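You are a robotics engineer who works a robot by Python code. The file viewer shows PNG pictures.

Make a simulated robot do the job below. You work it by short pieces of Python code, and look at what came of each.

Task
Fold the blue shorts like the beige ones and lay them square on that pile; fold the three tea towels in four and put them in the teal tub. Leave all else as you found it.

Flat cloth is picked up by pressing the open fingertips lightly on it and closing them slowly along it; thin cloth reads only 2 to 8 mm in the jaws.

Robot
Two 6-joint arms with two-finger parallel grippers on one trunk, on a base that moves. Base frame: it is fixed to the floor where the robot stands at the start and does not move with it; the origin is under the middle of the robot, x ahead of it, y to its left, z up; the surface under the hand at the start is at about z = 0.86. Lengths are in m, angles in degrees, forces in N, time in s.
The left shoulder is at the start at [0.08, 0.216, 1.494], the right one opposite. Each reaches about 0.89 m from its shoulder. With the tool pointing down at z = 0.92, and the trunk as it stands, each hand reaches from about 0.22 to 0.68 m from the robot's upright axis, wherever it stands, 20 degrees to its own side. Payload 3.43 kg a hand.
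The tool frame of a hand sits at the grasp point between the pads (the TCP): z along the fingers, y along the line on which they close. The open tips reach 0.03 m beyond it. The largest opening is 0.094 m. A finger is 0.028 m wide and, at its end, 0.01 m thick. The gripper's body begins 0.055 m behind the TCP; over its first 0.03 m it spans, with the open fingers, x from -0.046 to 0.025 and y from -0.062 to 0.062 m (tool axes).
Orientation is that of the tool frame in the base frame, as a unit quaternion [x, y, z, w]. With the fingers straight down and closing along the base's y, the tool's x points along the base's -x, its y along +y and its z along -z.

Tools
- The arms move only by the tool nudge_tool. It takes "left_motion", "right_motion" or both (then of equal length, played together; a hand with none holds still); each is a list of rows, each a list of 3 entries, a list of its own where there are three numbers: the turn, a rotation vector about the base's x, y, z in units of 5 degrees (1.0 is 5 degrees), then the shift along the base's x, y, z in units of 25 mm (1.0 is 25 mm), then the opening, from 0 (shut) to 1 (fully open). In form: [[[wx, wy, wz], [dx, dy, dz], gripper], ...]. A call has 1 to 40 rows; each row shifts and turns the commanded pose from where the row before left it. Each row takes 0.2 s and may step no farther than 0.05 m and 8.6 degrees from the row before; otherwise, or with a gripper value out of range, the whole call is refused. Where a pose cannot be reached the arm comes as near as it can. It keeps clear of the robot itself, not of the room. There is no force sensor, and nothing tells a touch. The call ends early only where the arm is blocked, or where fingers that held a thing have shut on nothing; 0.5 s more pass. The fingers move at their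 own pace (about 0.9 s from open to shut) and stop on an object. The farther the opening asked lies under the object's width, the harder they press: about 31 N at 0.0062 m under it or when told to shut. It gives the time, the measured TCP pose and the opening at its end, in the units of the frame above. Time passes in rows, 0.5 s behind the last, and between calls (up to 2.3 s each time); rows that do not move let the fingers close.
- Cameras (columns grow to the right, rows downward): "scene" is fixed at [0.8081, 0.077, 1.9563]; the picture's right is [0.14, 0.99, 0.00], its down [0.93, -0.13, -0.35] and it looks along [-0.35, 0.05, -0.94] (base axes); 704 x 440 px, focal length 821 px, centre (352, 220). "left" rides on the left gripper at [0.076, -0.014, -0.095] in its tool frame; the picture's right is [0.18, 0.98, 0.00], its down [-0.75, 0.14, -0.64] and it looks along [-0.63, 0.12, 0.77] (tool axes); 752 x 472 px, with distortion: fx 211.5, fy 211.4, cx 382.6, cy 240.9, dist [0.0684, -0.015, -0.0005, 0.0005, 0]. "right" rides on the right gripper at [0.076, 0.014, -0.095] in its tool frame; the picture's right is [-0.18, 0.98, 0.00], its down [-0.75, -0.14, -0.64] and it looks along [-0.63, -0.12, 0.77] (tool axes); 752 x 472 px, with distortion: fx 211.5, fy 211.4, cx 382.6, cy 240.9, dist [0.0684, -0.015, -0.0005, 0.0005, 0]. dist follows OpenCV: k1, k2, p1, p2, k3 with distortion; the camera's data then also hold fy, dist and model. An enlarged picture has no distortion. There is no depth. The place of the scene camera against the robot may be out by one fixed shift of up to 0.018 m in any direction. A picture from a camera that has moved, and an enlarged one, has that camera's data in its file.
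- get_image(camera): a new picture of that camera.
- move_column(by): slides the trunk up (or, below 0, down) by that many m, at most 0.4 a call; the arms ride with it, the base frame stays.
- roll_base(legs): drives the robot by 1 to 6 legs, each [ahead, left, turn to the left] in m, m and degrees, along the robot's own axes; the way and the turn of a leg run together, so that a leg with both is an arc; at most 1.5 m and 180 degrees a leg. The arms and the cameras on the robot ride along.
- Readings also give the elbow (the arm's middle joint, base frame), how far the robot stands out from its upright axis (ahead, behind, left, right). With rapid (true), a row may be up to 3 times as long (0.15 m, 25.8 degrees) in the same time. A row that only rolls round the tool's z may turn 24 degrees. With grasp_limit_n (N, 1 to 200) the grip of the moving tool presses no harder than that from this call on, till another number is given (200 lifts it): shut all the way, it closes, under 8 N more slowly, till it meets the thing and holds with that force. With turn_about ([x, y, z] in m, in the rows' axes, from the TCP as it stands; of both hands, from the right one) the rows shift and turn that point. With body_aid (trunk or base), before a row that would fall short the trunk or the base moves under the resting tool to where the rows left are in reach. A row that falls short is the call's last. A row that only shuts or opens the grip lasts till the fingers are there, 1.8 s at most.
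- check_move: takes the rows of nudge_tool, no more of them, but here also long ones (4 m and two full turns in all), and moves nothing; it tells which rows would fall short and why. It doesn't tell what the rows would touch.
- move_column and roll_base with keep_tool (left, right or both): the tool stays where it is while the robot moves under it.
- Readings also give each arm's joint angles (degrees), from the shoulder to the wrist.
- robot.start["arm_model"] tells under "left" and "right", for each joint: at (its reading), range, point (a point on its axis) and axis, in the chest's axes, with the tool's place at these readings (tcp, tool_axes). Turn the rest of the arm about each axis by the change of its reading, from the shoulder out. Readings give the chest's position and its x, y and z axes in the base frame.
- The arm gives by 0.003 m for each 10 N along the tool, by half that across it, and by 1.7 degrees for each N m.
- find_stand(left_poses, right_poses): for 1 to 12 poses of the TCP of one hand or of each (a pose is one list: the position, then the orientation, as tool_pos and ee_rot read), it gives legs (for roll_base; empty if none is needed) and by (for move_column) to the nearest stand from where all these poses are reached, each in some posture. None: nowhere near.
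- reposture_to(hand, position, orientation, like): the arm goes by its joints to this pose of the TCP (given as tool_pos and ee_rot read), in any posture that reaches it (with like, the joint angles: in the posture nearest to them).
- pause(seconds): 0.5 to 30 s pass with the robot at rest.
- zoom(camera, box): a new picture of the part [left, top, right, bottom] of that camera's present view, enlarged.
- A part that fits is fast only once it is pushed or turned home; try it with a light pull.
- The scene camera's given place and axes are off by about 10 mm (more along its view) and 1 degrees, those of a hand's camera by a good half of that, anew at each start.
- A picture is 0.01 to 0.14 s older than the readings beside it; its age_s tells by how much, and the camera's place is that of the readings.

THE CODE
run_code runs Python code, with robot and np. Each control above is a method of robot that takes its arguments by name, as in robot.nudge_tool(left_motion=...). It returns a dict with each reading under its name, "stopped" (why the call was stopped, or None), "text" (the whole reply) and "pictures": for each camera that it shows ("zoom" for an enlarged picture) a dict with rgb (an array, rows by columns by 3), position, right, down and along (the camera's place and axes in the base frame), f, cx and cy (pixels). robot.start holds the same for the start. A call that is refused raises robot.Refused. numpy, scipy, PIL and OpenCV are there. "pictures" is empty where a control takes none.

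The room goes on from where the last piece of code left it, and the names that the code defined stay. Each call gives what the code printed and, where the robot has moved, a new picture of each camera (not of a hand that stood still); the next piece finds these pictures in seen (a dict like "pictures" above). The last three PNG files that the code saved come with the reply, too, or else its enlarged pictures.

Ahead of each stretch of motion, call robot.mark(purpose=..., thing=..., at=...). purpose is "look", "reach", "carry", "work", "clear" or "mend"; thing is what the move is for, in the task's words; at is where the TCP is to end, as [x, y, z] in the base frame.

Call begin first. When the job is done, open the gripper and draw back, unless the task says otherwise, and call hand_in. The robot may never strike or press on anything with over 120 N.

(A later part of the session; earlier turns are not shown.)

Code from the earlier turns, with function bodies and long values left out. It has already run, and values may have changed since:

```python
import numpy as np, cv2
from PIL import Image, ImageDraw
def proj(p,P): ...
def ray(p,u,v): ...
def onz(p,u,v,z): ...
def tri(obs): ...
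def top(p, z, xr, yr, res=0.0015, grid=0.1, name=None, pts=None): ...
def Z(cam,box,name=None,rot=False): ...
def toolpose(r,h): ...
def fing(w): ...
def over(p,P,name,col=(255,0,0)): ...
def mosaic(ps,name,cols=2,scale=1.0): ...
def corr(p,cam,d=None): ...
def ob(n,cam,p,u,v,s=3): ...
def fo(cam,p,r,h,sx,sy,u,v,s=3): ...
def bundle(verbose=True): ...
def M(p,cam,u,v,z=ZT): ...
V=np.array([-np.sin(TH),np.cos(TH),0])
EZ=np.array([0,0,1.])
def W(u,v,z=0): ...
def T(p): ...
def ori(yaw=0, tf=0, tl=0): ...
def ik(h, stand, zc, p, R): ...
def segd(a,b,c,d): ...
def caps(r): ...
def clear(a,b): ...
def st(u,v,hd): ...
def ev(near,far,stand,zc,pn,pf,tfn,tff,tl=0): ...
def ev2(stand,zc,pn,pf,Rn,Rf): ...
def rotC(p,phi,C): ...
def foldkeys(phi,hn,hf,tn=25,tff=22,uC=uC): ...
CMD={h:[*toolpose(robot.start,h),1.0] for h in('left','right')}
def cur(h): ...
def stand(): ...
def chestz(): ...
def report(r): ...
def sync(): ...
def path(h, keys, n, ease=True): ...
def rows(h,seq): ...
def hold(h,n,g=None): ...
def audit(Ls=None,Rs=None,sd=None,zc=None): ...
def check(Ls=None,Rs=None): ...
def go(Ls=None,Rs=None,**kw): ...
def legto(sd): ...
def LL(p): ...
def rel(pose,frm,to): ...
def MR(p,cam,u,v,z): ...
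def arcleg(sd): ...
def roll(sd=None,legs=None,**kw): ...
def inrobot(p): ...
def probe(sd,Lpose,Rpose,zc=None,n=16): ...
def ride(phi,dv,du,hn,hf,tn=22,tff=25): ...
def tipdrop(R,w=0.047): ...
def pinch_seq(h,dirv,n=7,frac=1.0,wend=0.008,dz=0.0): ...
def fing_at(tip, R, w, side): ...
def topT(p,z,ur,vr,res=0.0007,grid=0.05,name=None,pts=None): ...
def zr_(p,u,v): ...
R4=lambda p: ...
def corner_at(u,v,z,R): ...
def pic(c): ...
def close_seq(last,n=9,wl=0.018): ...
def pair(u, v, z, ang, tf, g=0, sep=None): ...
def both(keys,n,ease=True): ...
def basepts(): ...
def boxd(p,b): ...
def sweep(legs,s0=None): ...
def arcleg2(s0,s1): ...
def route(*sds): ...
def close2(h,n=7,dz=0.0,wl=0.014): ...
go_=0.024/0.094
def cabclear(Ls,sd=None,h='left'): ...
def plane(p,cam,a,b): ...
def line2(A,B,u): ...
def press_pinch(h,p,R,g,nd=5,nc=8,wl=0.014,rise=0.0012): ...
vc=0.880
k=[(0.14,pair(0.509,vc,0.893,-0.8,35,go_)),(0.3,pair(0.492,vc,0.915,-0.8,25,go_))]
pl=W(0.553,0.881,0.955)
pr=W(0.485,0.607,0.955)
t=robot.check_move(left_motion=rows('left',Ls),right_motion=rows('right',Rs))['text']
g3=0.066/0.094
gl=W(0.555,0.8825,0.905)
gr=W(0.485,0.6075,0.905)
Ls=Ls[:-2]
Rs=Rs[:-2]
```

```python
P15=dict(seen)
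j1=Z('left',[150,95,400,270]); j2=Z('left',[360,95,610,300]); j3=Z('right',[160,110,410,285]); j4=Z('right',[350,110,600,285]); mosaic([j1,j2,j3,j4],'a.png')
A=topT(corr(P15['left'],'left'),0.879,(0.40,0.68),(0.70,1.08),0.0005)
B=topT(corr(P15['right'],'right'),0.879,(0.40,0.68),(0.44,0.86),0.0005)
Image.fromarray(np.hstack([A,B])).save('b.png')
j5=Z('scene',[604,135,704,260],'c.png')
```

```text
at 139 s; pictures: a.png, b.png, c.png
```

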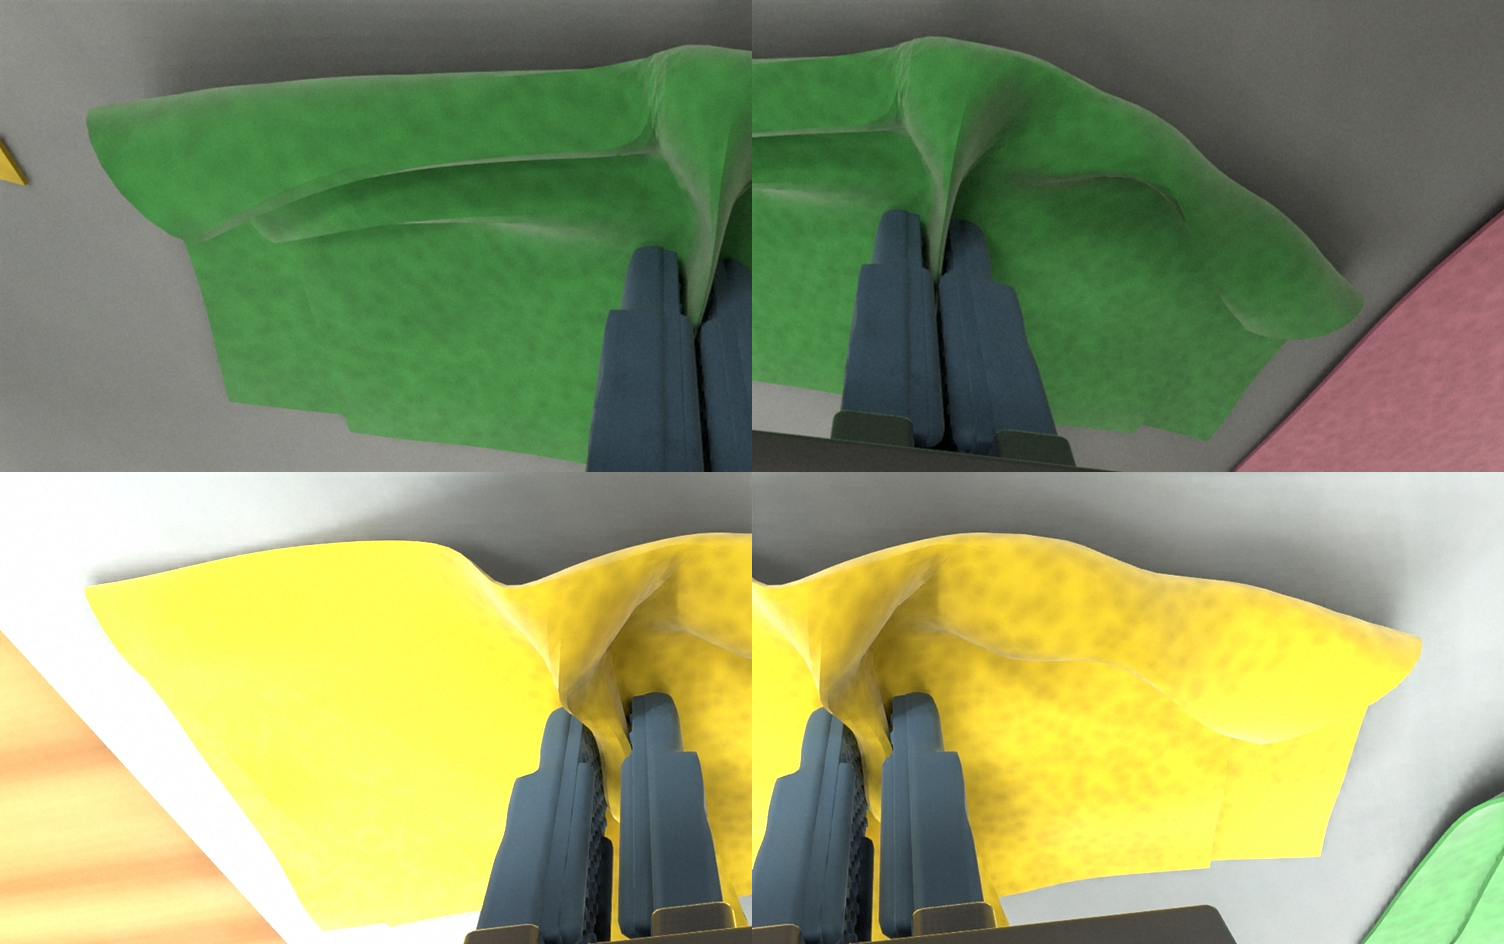

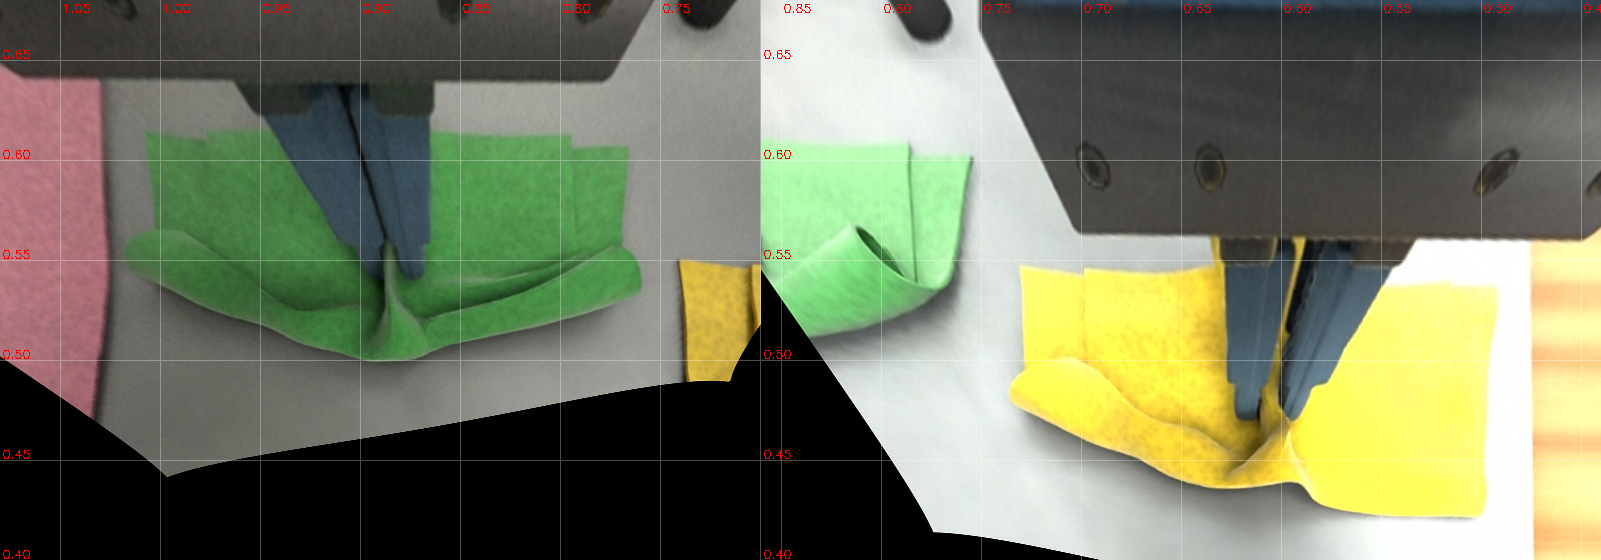

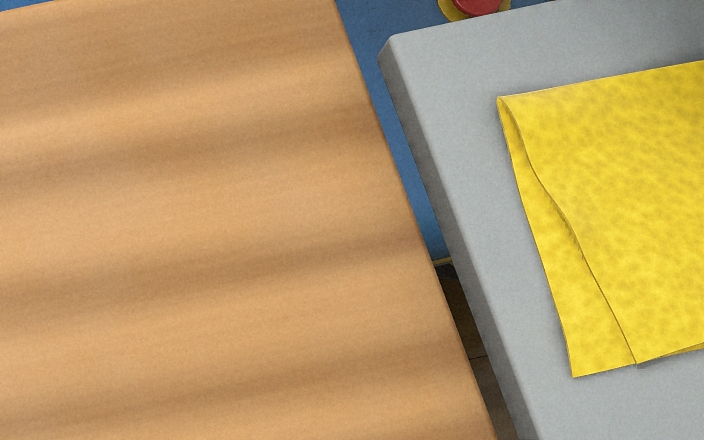

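```python
def open_seq(h,ws,dz=0.0):
    p,R,g=CMD[h]; return [(p+EZ*dz,R,w/0.094) for w in ws]
ws=[0.02,0.035,0.05,0.066]
robot.mark(purpose='mend',thing='green and yellow tea towels',at=LL(CMD['left'][0]))
r=go(open_seq('left',ws,-0.001),open_seq('right',ws,-0.001))
def mapGY(name='a.png'):
    Pq={c:pic(c) for c in('left','right')}
    A=topT(corr(Pq['left'],'left'),0.879,(0.40,0.68),(0.70,1.08),0.0005)
    B=topT(corr(Pq['right'],'right'),0.879,(0.40,0.68),(0.44,0.86),0.0005)
    Image.fromarray(np.hstack([A,B])).save(name); return Pq
P16=mapGY()
```

```text
t 141.5 stopped: None | stand [0.0454 0.6557] 0.2 zc 1.4938
   left [0.5553 0.882  0.9071] w 0.0658 err mm [ 0.4 -0.4  2.1] 0.3 q [1.7, 12.1, 0.0, 78.2, 0.1, -90.2, -1.9]
   right [0.4858 0.6081 0.907 ] w 0.065 err mm [0.7 0.7 2. ] 0.1 q [-25.2, 6.7, 0.0, 85.2, 0.1, -91.9, 26.4]
at 142 s; pictures: scene, right, left, a.png
```

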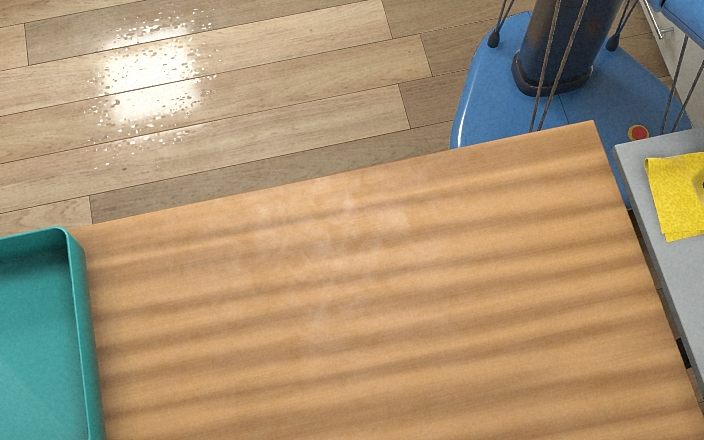

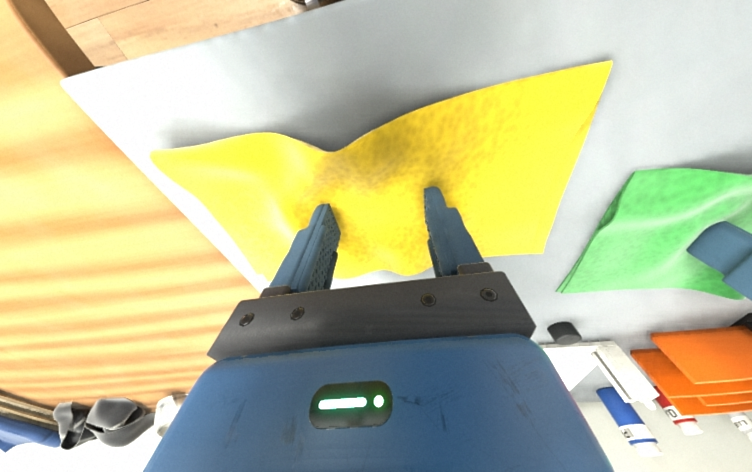

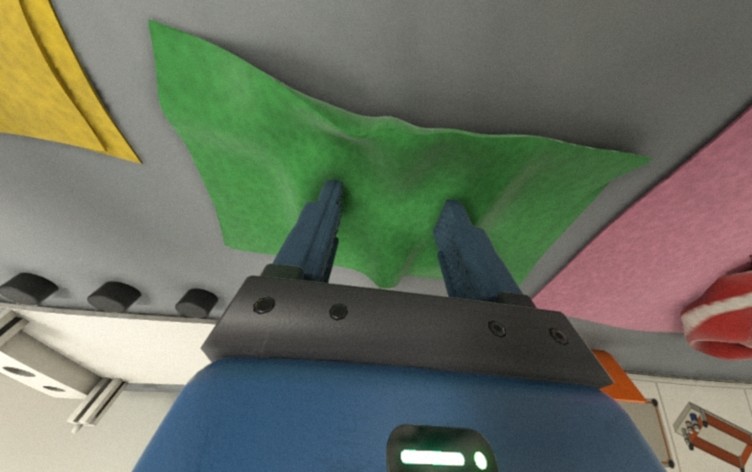

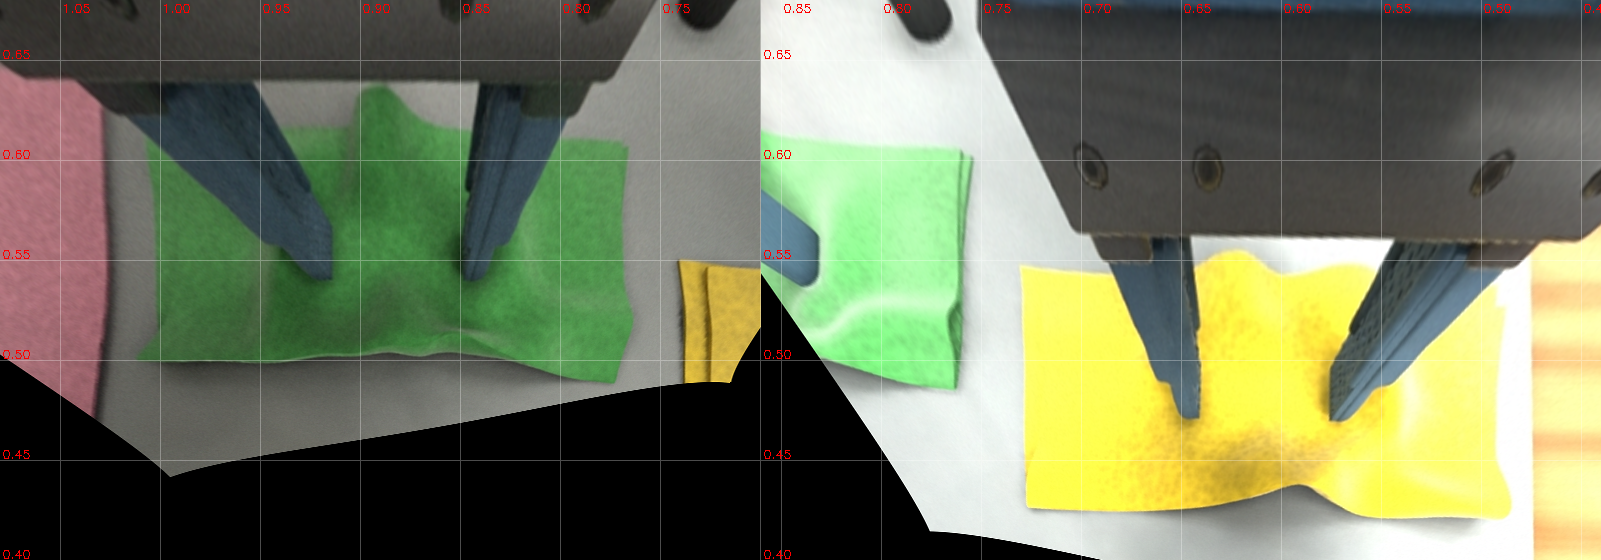

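```python
def hop(h,p,R,g,lift=0.018,n=6):
    p0=CMD[h][0]
    return path(h,[(0.25,p0+EZ*lift*0.8,R,g),(0.7,np.array([p[0],p[1],p[2]+lift]),R,g),(1,p,R,g)],n,False)
def shut(last,ws):
    p,R,g=last; return [(p,R,w/0.094) for w in ws]
gl=W(0.517,0.8835,0.904); gr=W(0.447,0.6085,0.904)
Ls=hop('left',gl,CMD['left'][1],g3,n=8); Rs=hop('right',gr,CMD['right'][1],g3,n=8)
ws=[0.066,0.055,0.044,0.033,0.022,0.014]
Ls+=shut(Ls[-1],ws); Rs+=shut(Rs[-1],ws)
robot.mark(purpose='mend',thing='green and yellow tea towels',at=LL(gl))
r=go(Ls,Rs)
P17=mapGY()
```

```text
t 147.4 stopped: stopped in row 14 (left hand): the held thing left the tool; the commanded pose is now the measured one | stand [0.0453 0.6557] 0.2 zc 1.4936
   left [0.5185 0.8824 0.9074] w 0.0143 err mm [ 1.6 -0.9  3.4] 0.3 q [1.9, 5.9, 0.0, 86.3, 0.0, -92.3, -1.9]
   right [0.4489 0.61   0.9094] w 0.0138 err mm [1.7 1.7 5.4] 0.6 q [-27.8, 1.3, 0.0, 92.2, 0.6, -93.3, 29.3]
at 148 s; pictures: scene, right, left, a.png
```

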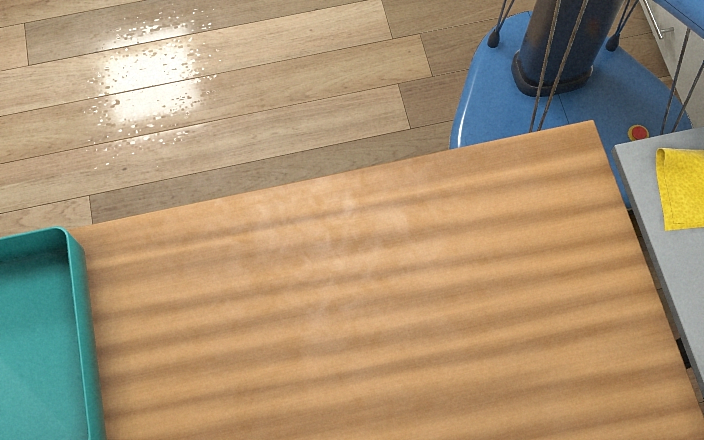

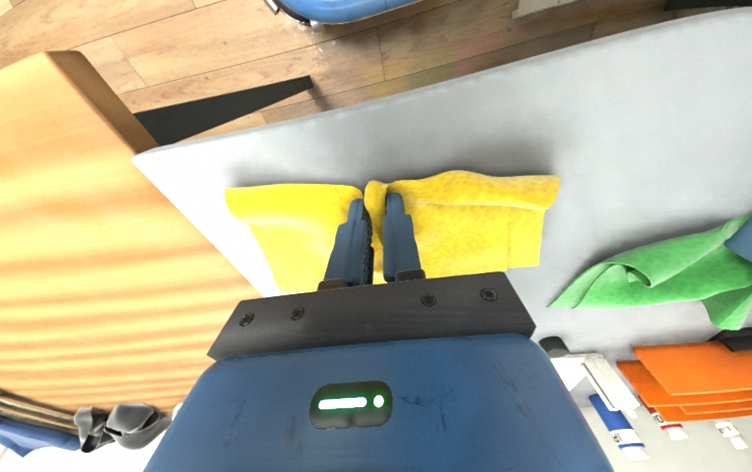

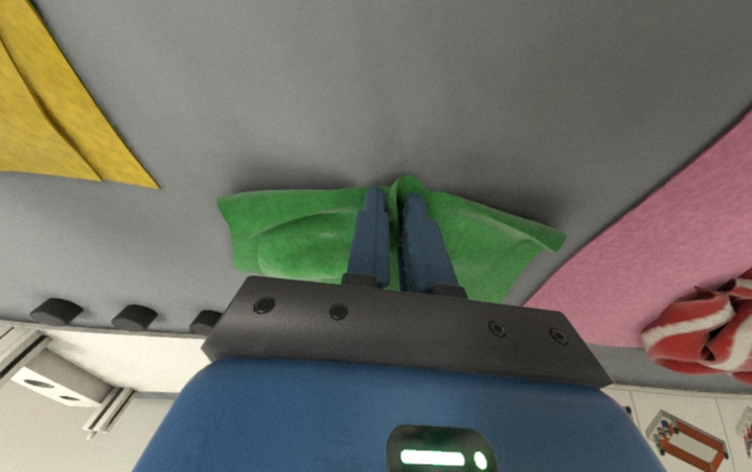

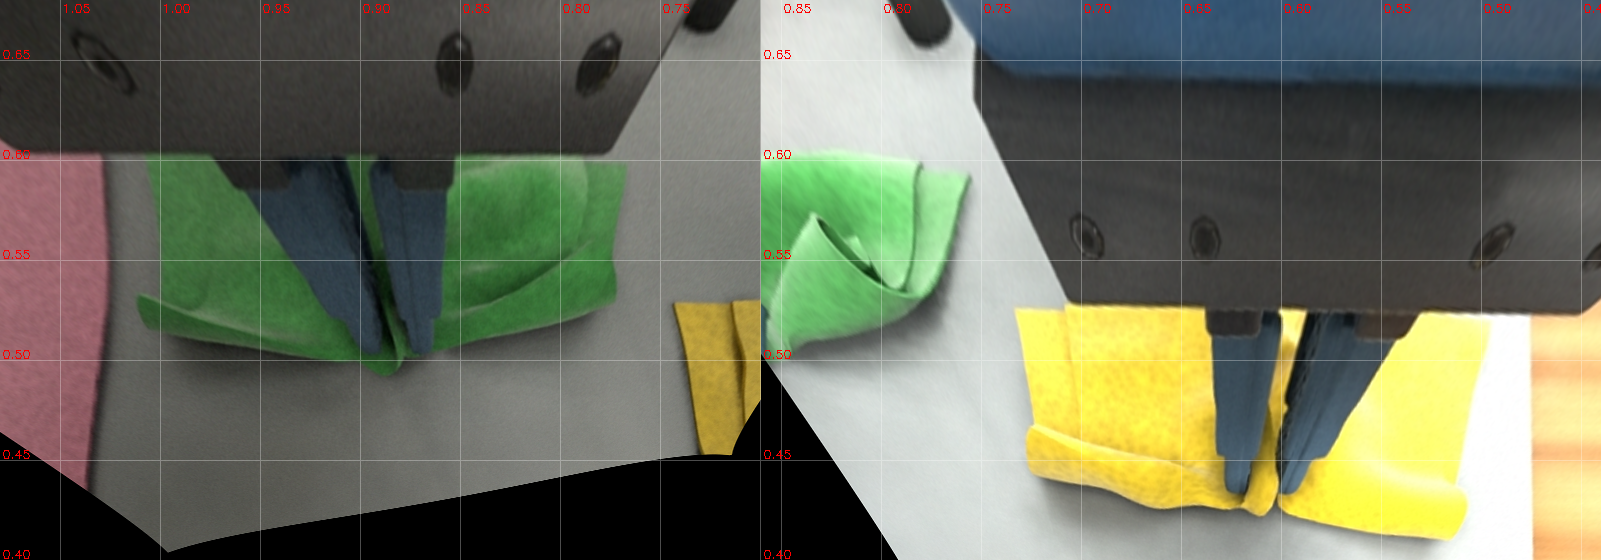

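```python
sync(); CMD['left'][2]=CMD['right'][2]=0.014/0.094
ws=[0.025,0.038,0.052,0.066,0.074]
robot.mark(purpose='mend',thing='green and yellow tea towels',at=LL(CMD['left'][0]))
r=go(open_seq('left',ws,-0.002),open_seq('right',ws,-0.003))
P18=mapGY()
```

```text
t 149.9 stopped: None | stand [0.0454 0.6558] 0.2 zc 1.4938
   left [0.5188 0.8833 0.9072] w 0.0733 err mm [0.2 0.9 1.8] 0.1 q [1.9, 6.1, 0.0, 86.0, -0.1, -92.2, -1.8]
   right [0.4487 0.6118 0.9074] w 0.0728 err mm [-0.3  1.8  1. ] 0.2 q [-28.0, 1.5, 0.0, 91.5, 0.5, -92.8, 29.3]
at 150 s; pictures: scene, right, left, a.png
```

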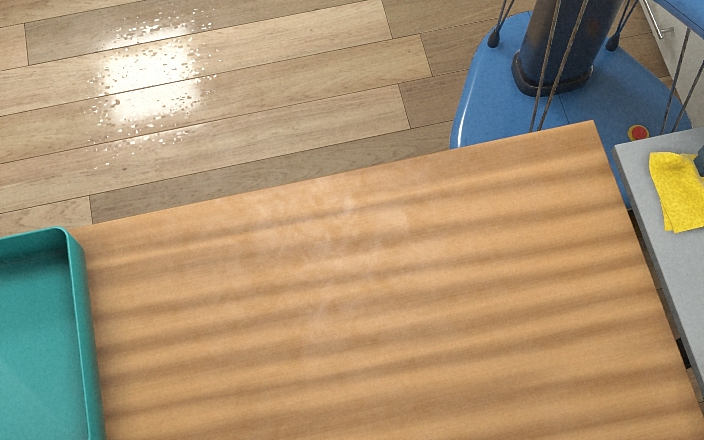

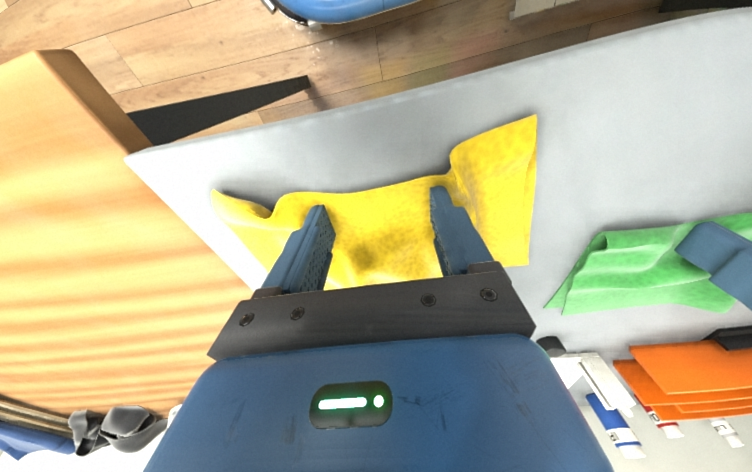

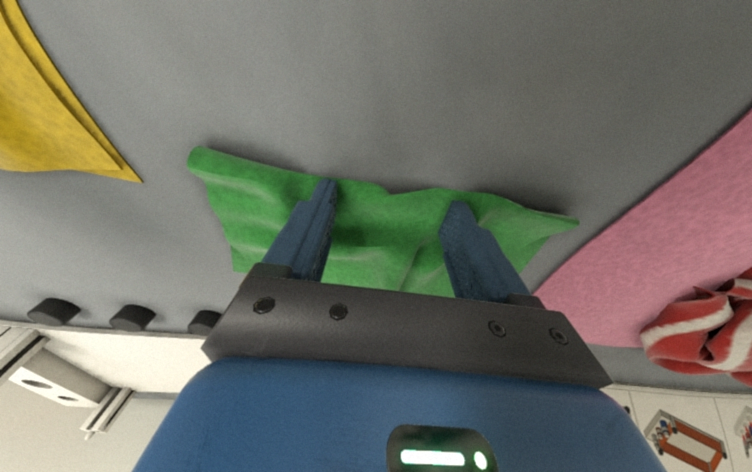

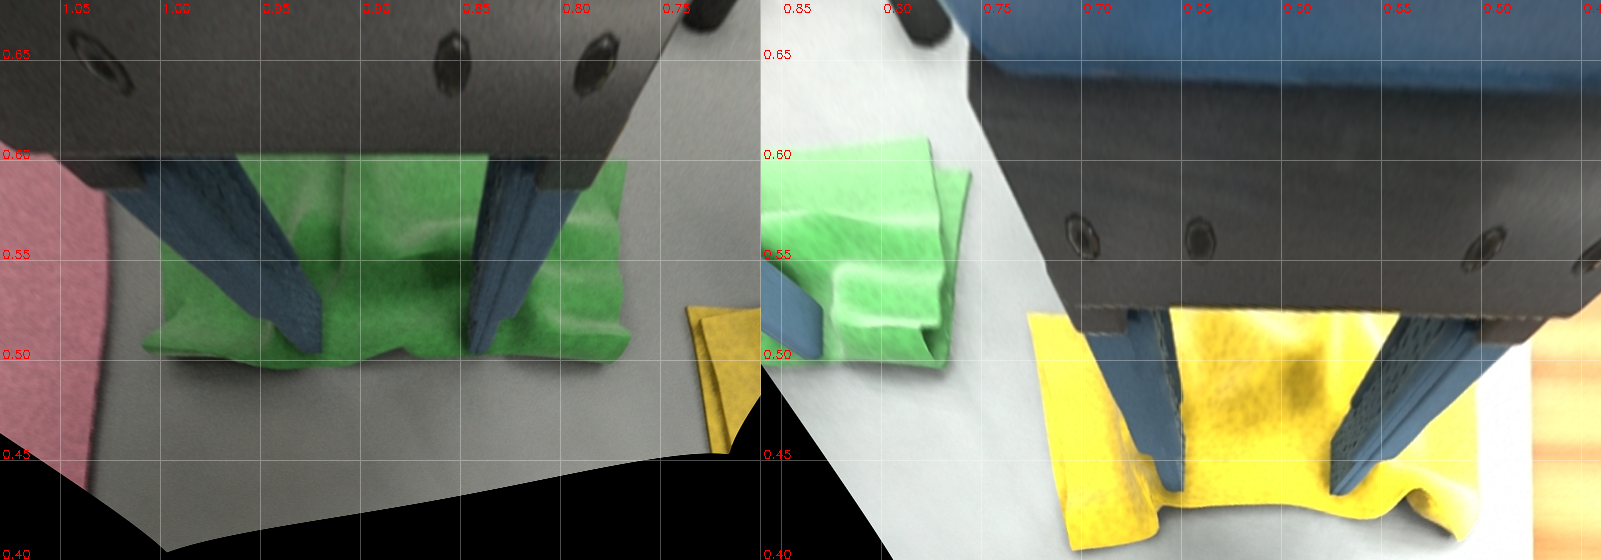

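```python
g4=0.045/0.094
pl=W(0.552,0.972,0.95); pr=W(0.468,0.692,0.95)
Ls=path('left',[(0.35,CMD['left'][0]+[0,0,0.035],ori(0,0,0),CMD['left'][2]),(1,pl,ori(0,0,0),g4)],10); Rs=path('right',[(0.35,CMD['right'][0]+[0,0,0.035],ori(0,0,0),CMD['right'][2]),(1,pr,ori(8,0,0),g4)],10)
audit(Ls,Rs)
robot.mark(purpose='reach',thing='green and yellow tea towels',at=LL(pl))
r=go(Ls,Rs)
P19={c:pic(c) for c in('left','right')}
A=topT(corr(P19['left'],'left'),0.878,(0.38,0.68),(0.68,1.10),0.0005)
B=topT(corr(P19['right'],'right'),0.878,(0.38,0.68),(0.46,0.90),0.0005)
Image.fromarray(np.hstack([A,B])).save('a.png')
j1=Z('left',[110,50,480,280]); j2=Z('right',[110,70,480,300]); mosaic([j1,j2],'b.png')
```

```text
margin L,R [16.2 15.2] at [5 5] clear 0.125 at 2 elbow z 1.132
   left max step 21.1 mm 0.1 deg
   right max step 18.6 mm 1.6 deg
t 152.6 stopped: None | stand [0.0454 0.6557] 0.2 zc 1.4937
   left [0.5519 0.9729 0.9495] w 0.045 err mm [-0.2  0.9 -0.5] 0.5 q [13.8, 13.0, 0.0, 84.6, 0.4, -97.4, -14.1]
   right [0.468  0.692  0.9489] w 0.0452 err mm [-0.   0.  -1.1] 0.4 q [-36.8, 11.2, 0.0, 87.0, -0.2, -98.4, 28.8]
at 153 s; pictures: scene, right, left, a.png, b.png
```

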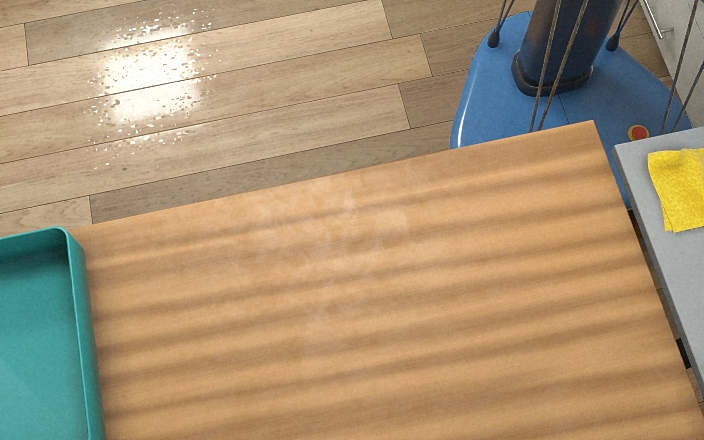

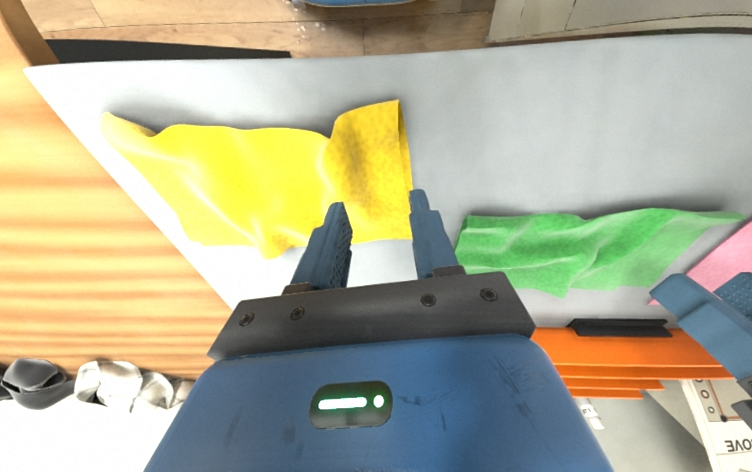

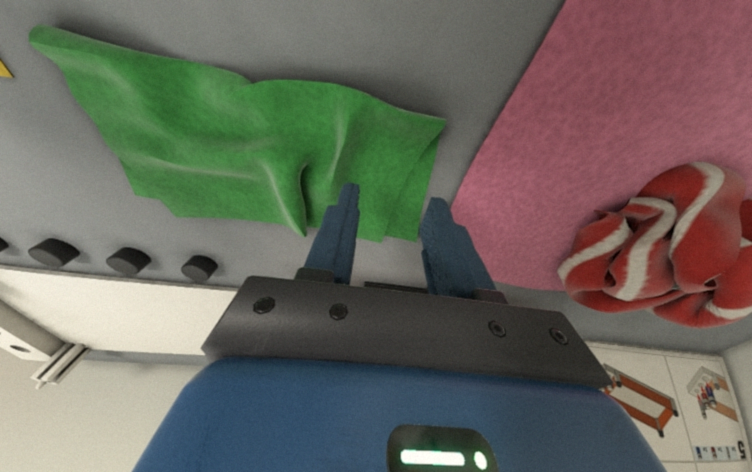

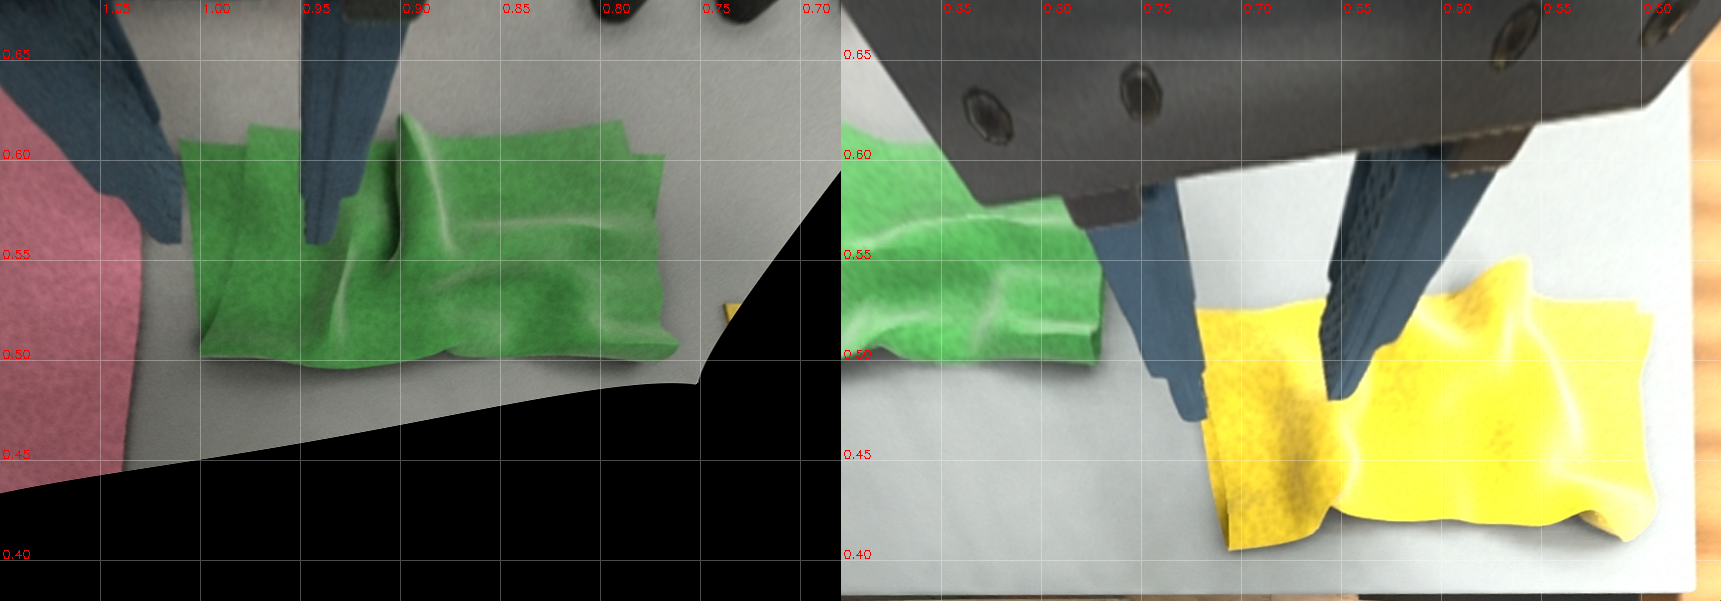

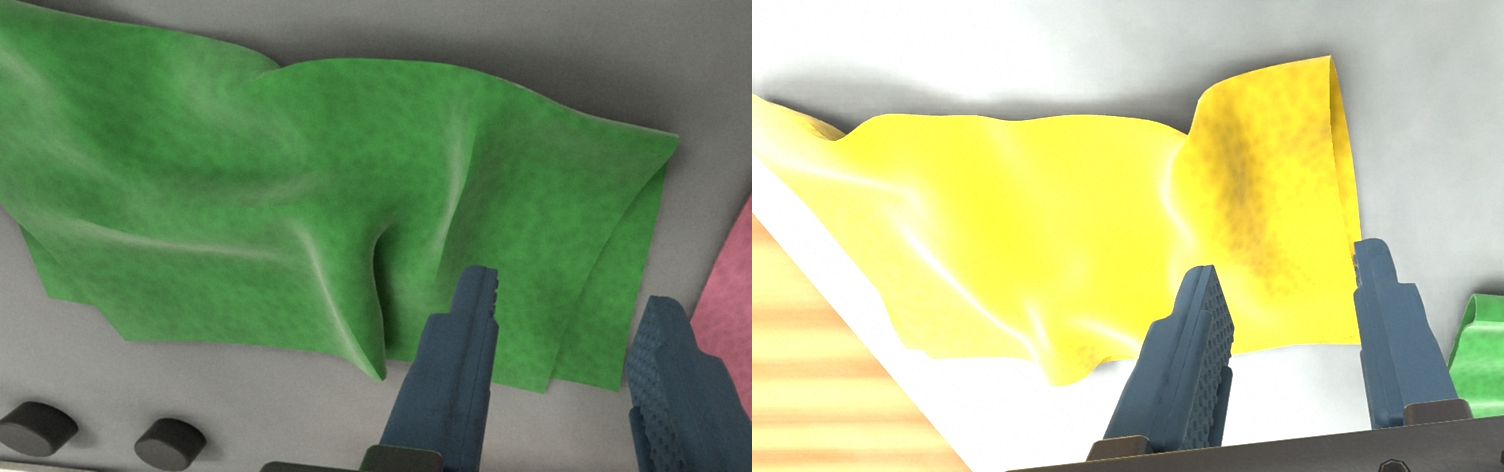

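```python
wl_,wr_=0.060,0.045
RLg,RRy=ori(3,0,-1.3),ori(8,0,-2.0)
gl=fing_at(W(0.553,0.998,0.8738),RLg,wl_,1); gr=fing_at(W(0.466,0.7148,0.8738),RRy,wr_,1)
sync()
Ls=path('left',[(0.7,gl+[0,0,0.008],RLg,wl_/0.094),(1,gl,RLg,wl_/0.094)],6); Rs=path('right',[(0.7,gr+[0,0,0.008],RRy,g4),(1,gr,RRy,g4)],6)
robot.mark(purpose='reach',thing='green and yellow tea towels',at=LL(gl))
r=go(Ls,Rs)
j1=Z('left',[300,130,500,270]); j2=Z('right',[300,120,500,260]); mosaic([j1,j2],'b.png')
```

```text
t 154.3 stopped: None | stand [0.0453 0.6557] 0.2 zc 1.4939
   left [0.5544 0.9679 0.9071] w 0.0601 err mm [-0.1 -0.8  2.6] 0.5 q [13.3, 14.2, 0.0, 75.2, 0.8, -89.6, -10.5]
   right [0.469  0.6941 0.9079] w 0.0452 err mm [-0.2  0.6  3.3] 0.3 q [-37.4, 12.5, 0.0, 77.7, -1.4, -91.2, 29.4]
at 154 s; pictures: scene, right, left, b.png
```

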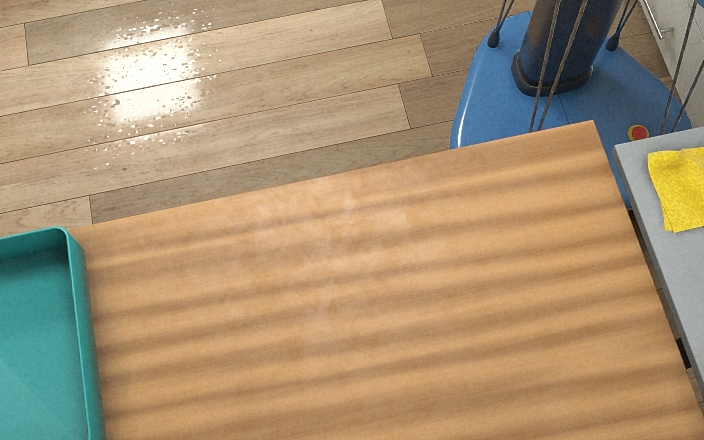

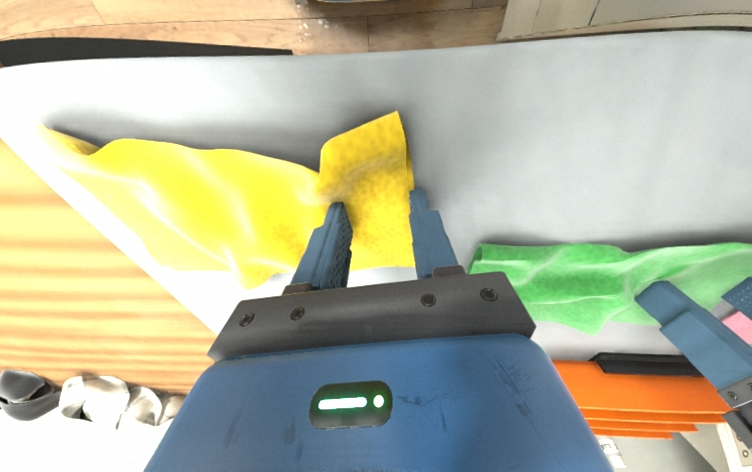

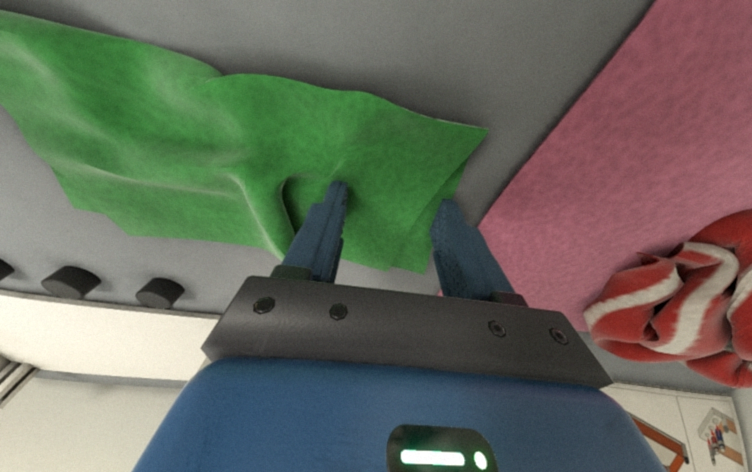

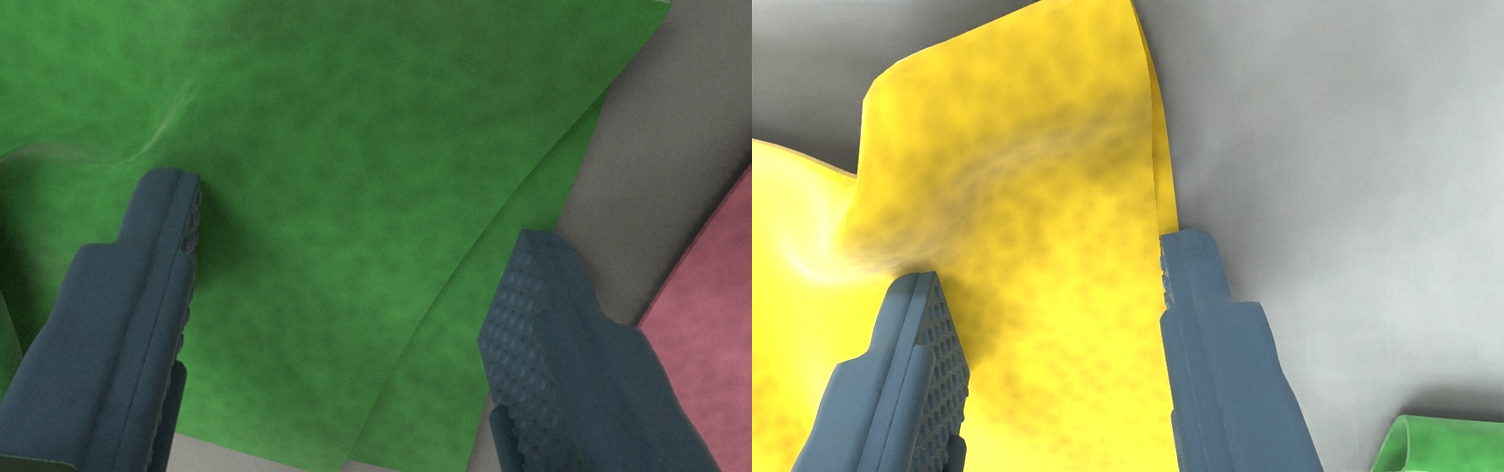

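```python
def scoop(h,pre=0.0,npre=3,n=7,wend=0.005,side=1):
    p,R,g=CMD[h]; d=R.apply([0,side,0]); d[2]=0; d/=np.linalg.norm(d); w=g*0.094; seq=[]
    for i in range(npre):
        seq.append((p+d*pre/2*i/max(1,npre-1),R,(w-pre*min(1,(i+1)/max(1,npre-1)))/0.094))
    p=p+d*pre/2; w0=w-pre
    ws=list(np.linspace(w0,0.013,n+1)[1:])+[0,0,0]; wp=[w0]+[max(x,wend) for x in ws]
    for i,x in enumerate(ws): seq.append((p-d*(w0-wp[i])/2,R,x/0.094))
    return seq
Ls=scoop('left',0.014); Rs=scoop('right',0.0)
r=go(Ls,Rs)
j1=Z('left',[280,100,520,290]); j2=Z('right',[260,90,500,280]); mosaic([j1,j2],'b.png')
```

```text
t 158.5 stopped: None | stand [0.0454 0.6557] 0.2 zc 1.4938
   left [0.5559 0.9561 0.9069] w 0.013 err mm [0.5 0.9 2.4] 0.8 q [11.5, 13.9, 0.0, 75.7, 0.5, -89.9, -8.4]
   right [0.4714 0.676  0.9072] w 0.0021 err mm [-0.7  2.2  2.6] 0.6 q [-35.2, 10.7, 0.0, 80.1, -1.5, -91.4, 27.1]
at 159 s; pictures: scene, right, left, b.png
```

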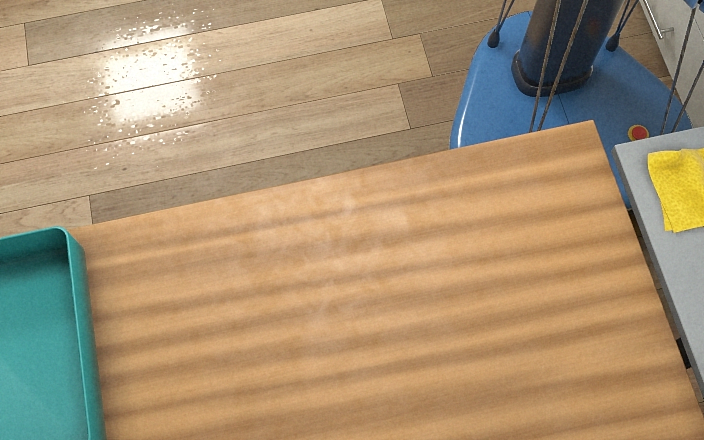

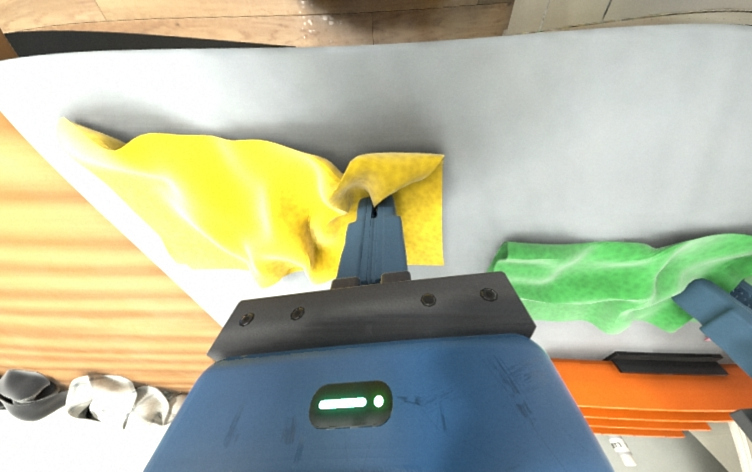

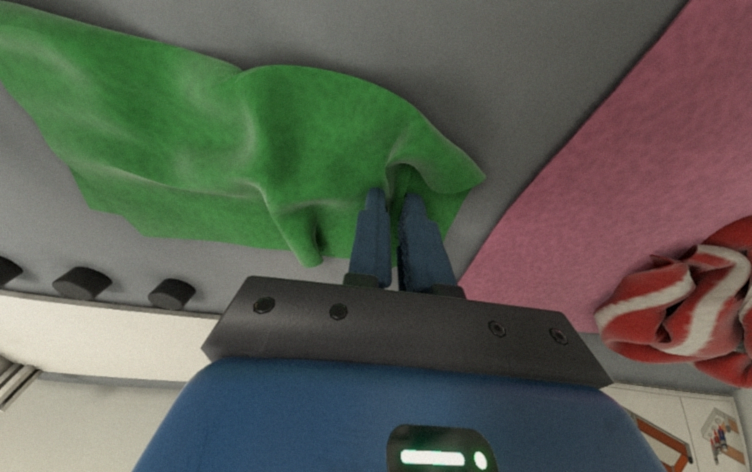

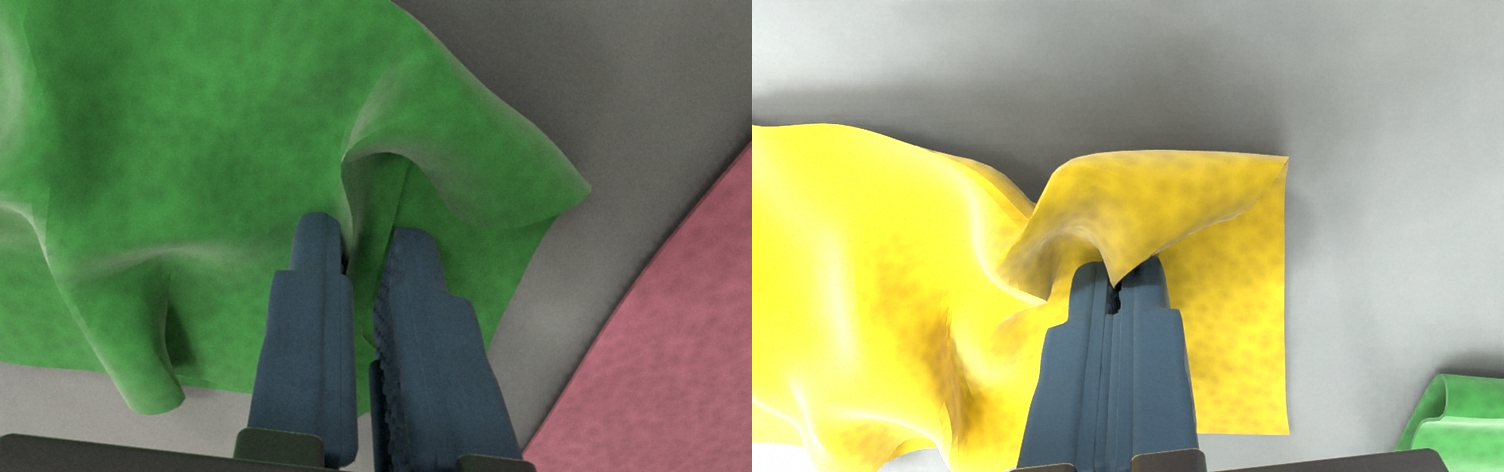

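```python
rr=robot.get_image(camera='left'); print({k:v for k,v in rr.items() if 'grip' in k or 'tool' in k or 'rot' in k})
j1=Z('left',[340,130,500,290]); j2=Z('right',[310,130,470,290]); j3=Z('right',[460,200,752,380]); j4=Z('left',[0,0,300,270]); mosaic([j1,j2,j3,j4],'b.png')
```

```text
{}
at 159 s; pictures: b.png
```

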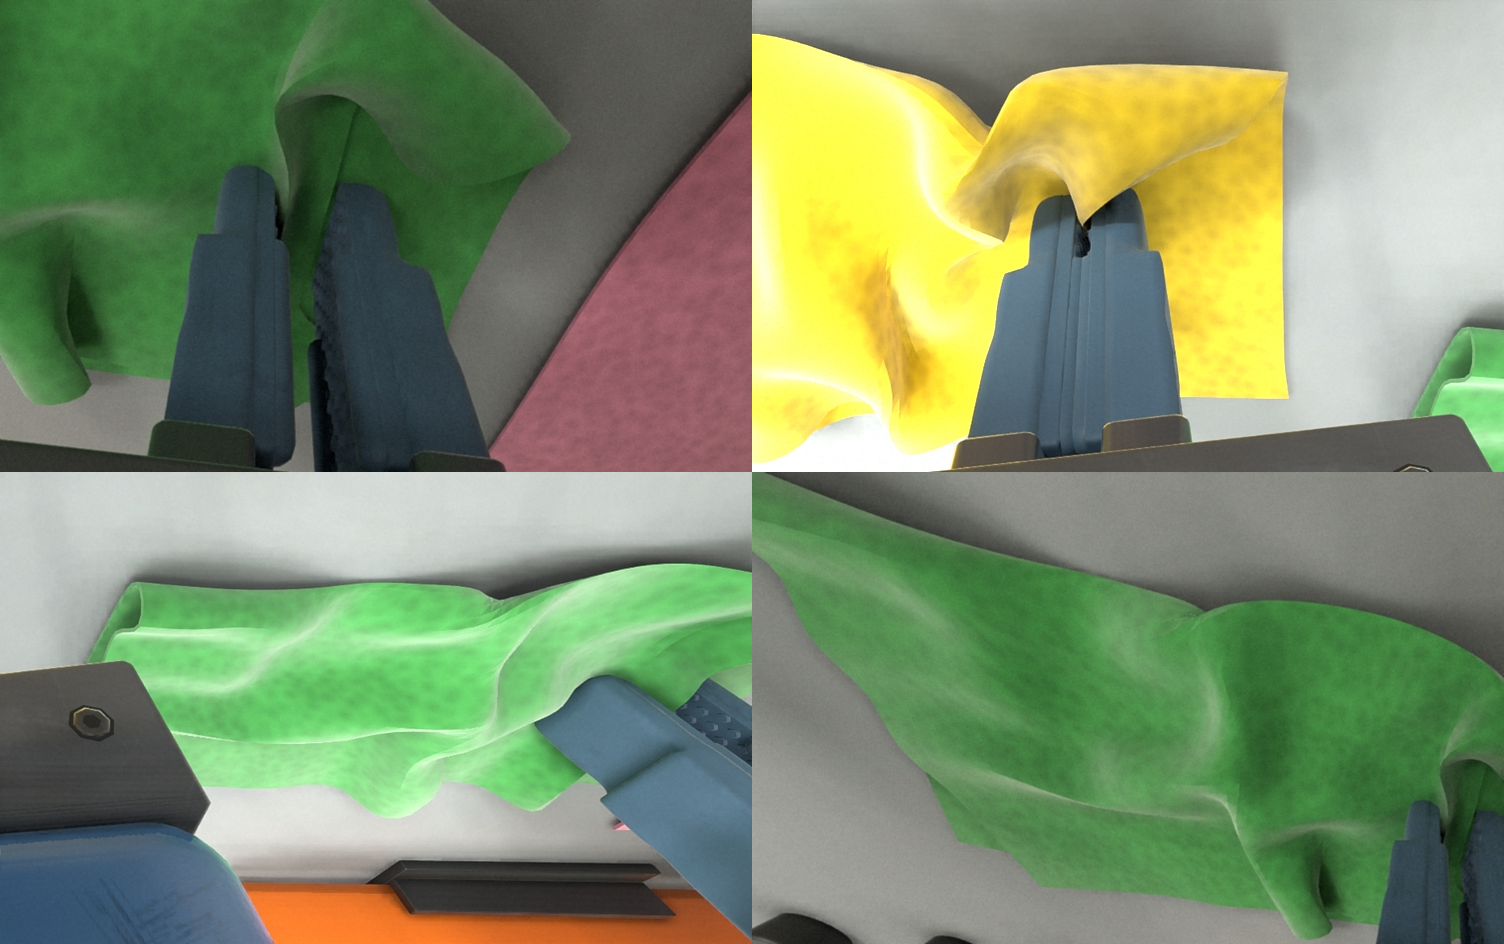

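```python
pR,RR_,_=CMD['right']; pL,RL_,_=CMD['left']; dR=RR_.apply([0,1,0]); dR[2]=0
Rs=path('right',[(0.25,pR+EZ*0.012+dR*0.006,RR_,0),(0.55,pR+EZ*0.008+dR*0.032,ori(8,0,-15),0),(0.75,pR+EZ*0.012+dR*0.034,ori(8,0,-15),0.3),(1,pR+EZ*0.07+dR*0.04,ori(5,0,-5),0.4)],14,False)
Rs=[(p,R,(0 if i<8 else max(g,0.25))) for i,(p,R,g) in enumerate(Rs)]
Ls=path('left',[(0.5,pL+V*0.015+EZ*0.002,RL_,0.45),(1,pL+V*0.03+EZ*0.07,ori(0,0,0),0.5)],14,False)
Ls=[(p,R,max(g,0.2)) for (p,R,g) in Ls]
audit(Ls,Rs)
robot.mark(purpose='mend',thing='green and yellow tea towels',at=LL(Rs[-1][0]))
r=go(Ls,Rs)
P20={c:pic(c) for c in('left','right')}
A=topT(corr(P20['left'],'left'),0.876,(0.36,0.78),(0.72,1.5),0.0007)
B=topT(corr(P20['right'],'right'),0.877,(0.36,0.70),(0.46,1.24),0.0007)
Image.fromarray(np.vstack([A[:,:1114],B[:,:1114]])).save('a.png')
o1=Z('left',[500,120,752,340],'b.png',True)
```

```text
margin L,R [13.5 10.6] at [13 13] clear 0.093 at 7 elbow z 1.145
   left max step 14.5 mm 0.7 deg
   right max step 23.8 mm 4.5 deg
t 162.0 stopped: None | stand [0.0454 0.6557] 0.2 zc 1.4937
   left [0.5561 0.9842 0.9743] w 0.0455 err mm [ 0.9 -0.9 -0.2] 0.4 q [14.8, 14.5, 0.0, 87.1, -0.3, -101.5, -14.6]
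   right [0.4663 0.7138 0.9742] w 0.0382 err mm [-0.1  0.4 -0.4] 0.1 q [-40.8, 15.1, 0.0, 86.1, -3.9, -104.4, 35.1]
at 162 s; pictures: scene, right, left, a.png, b.png
```

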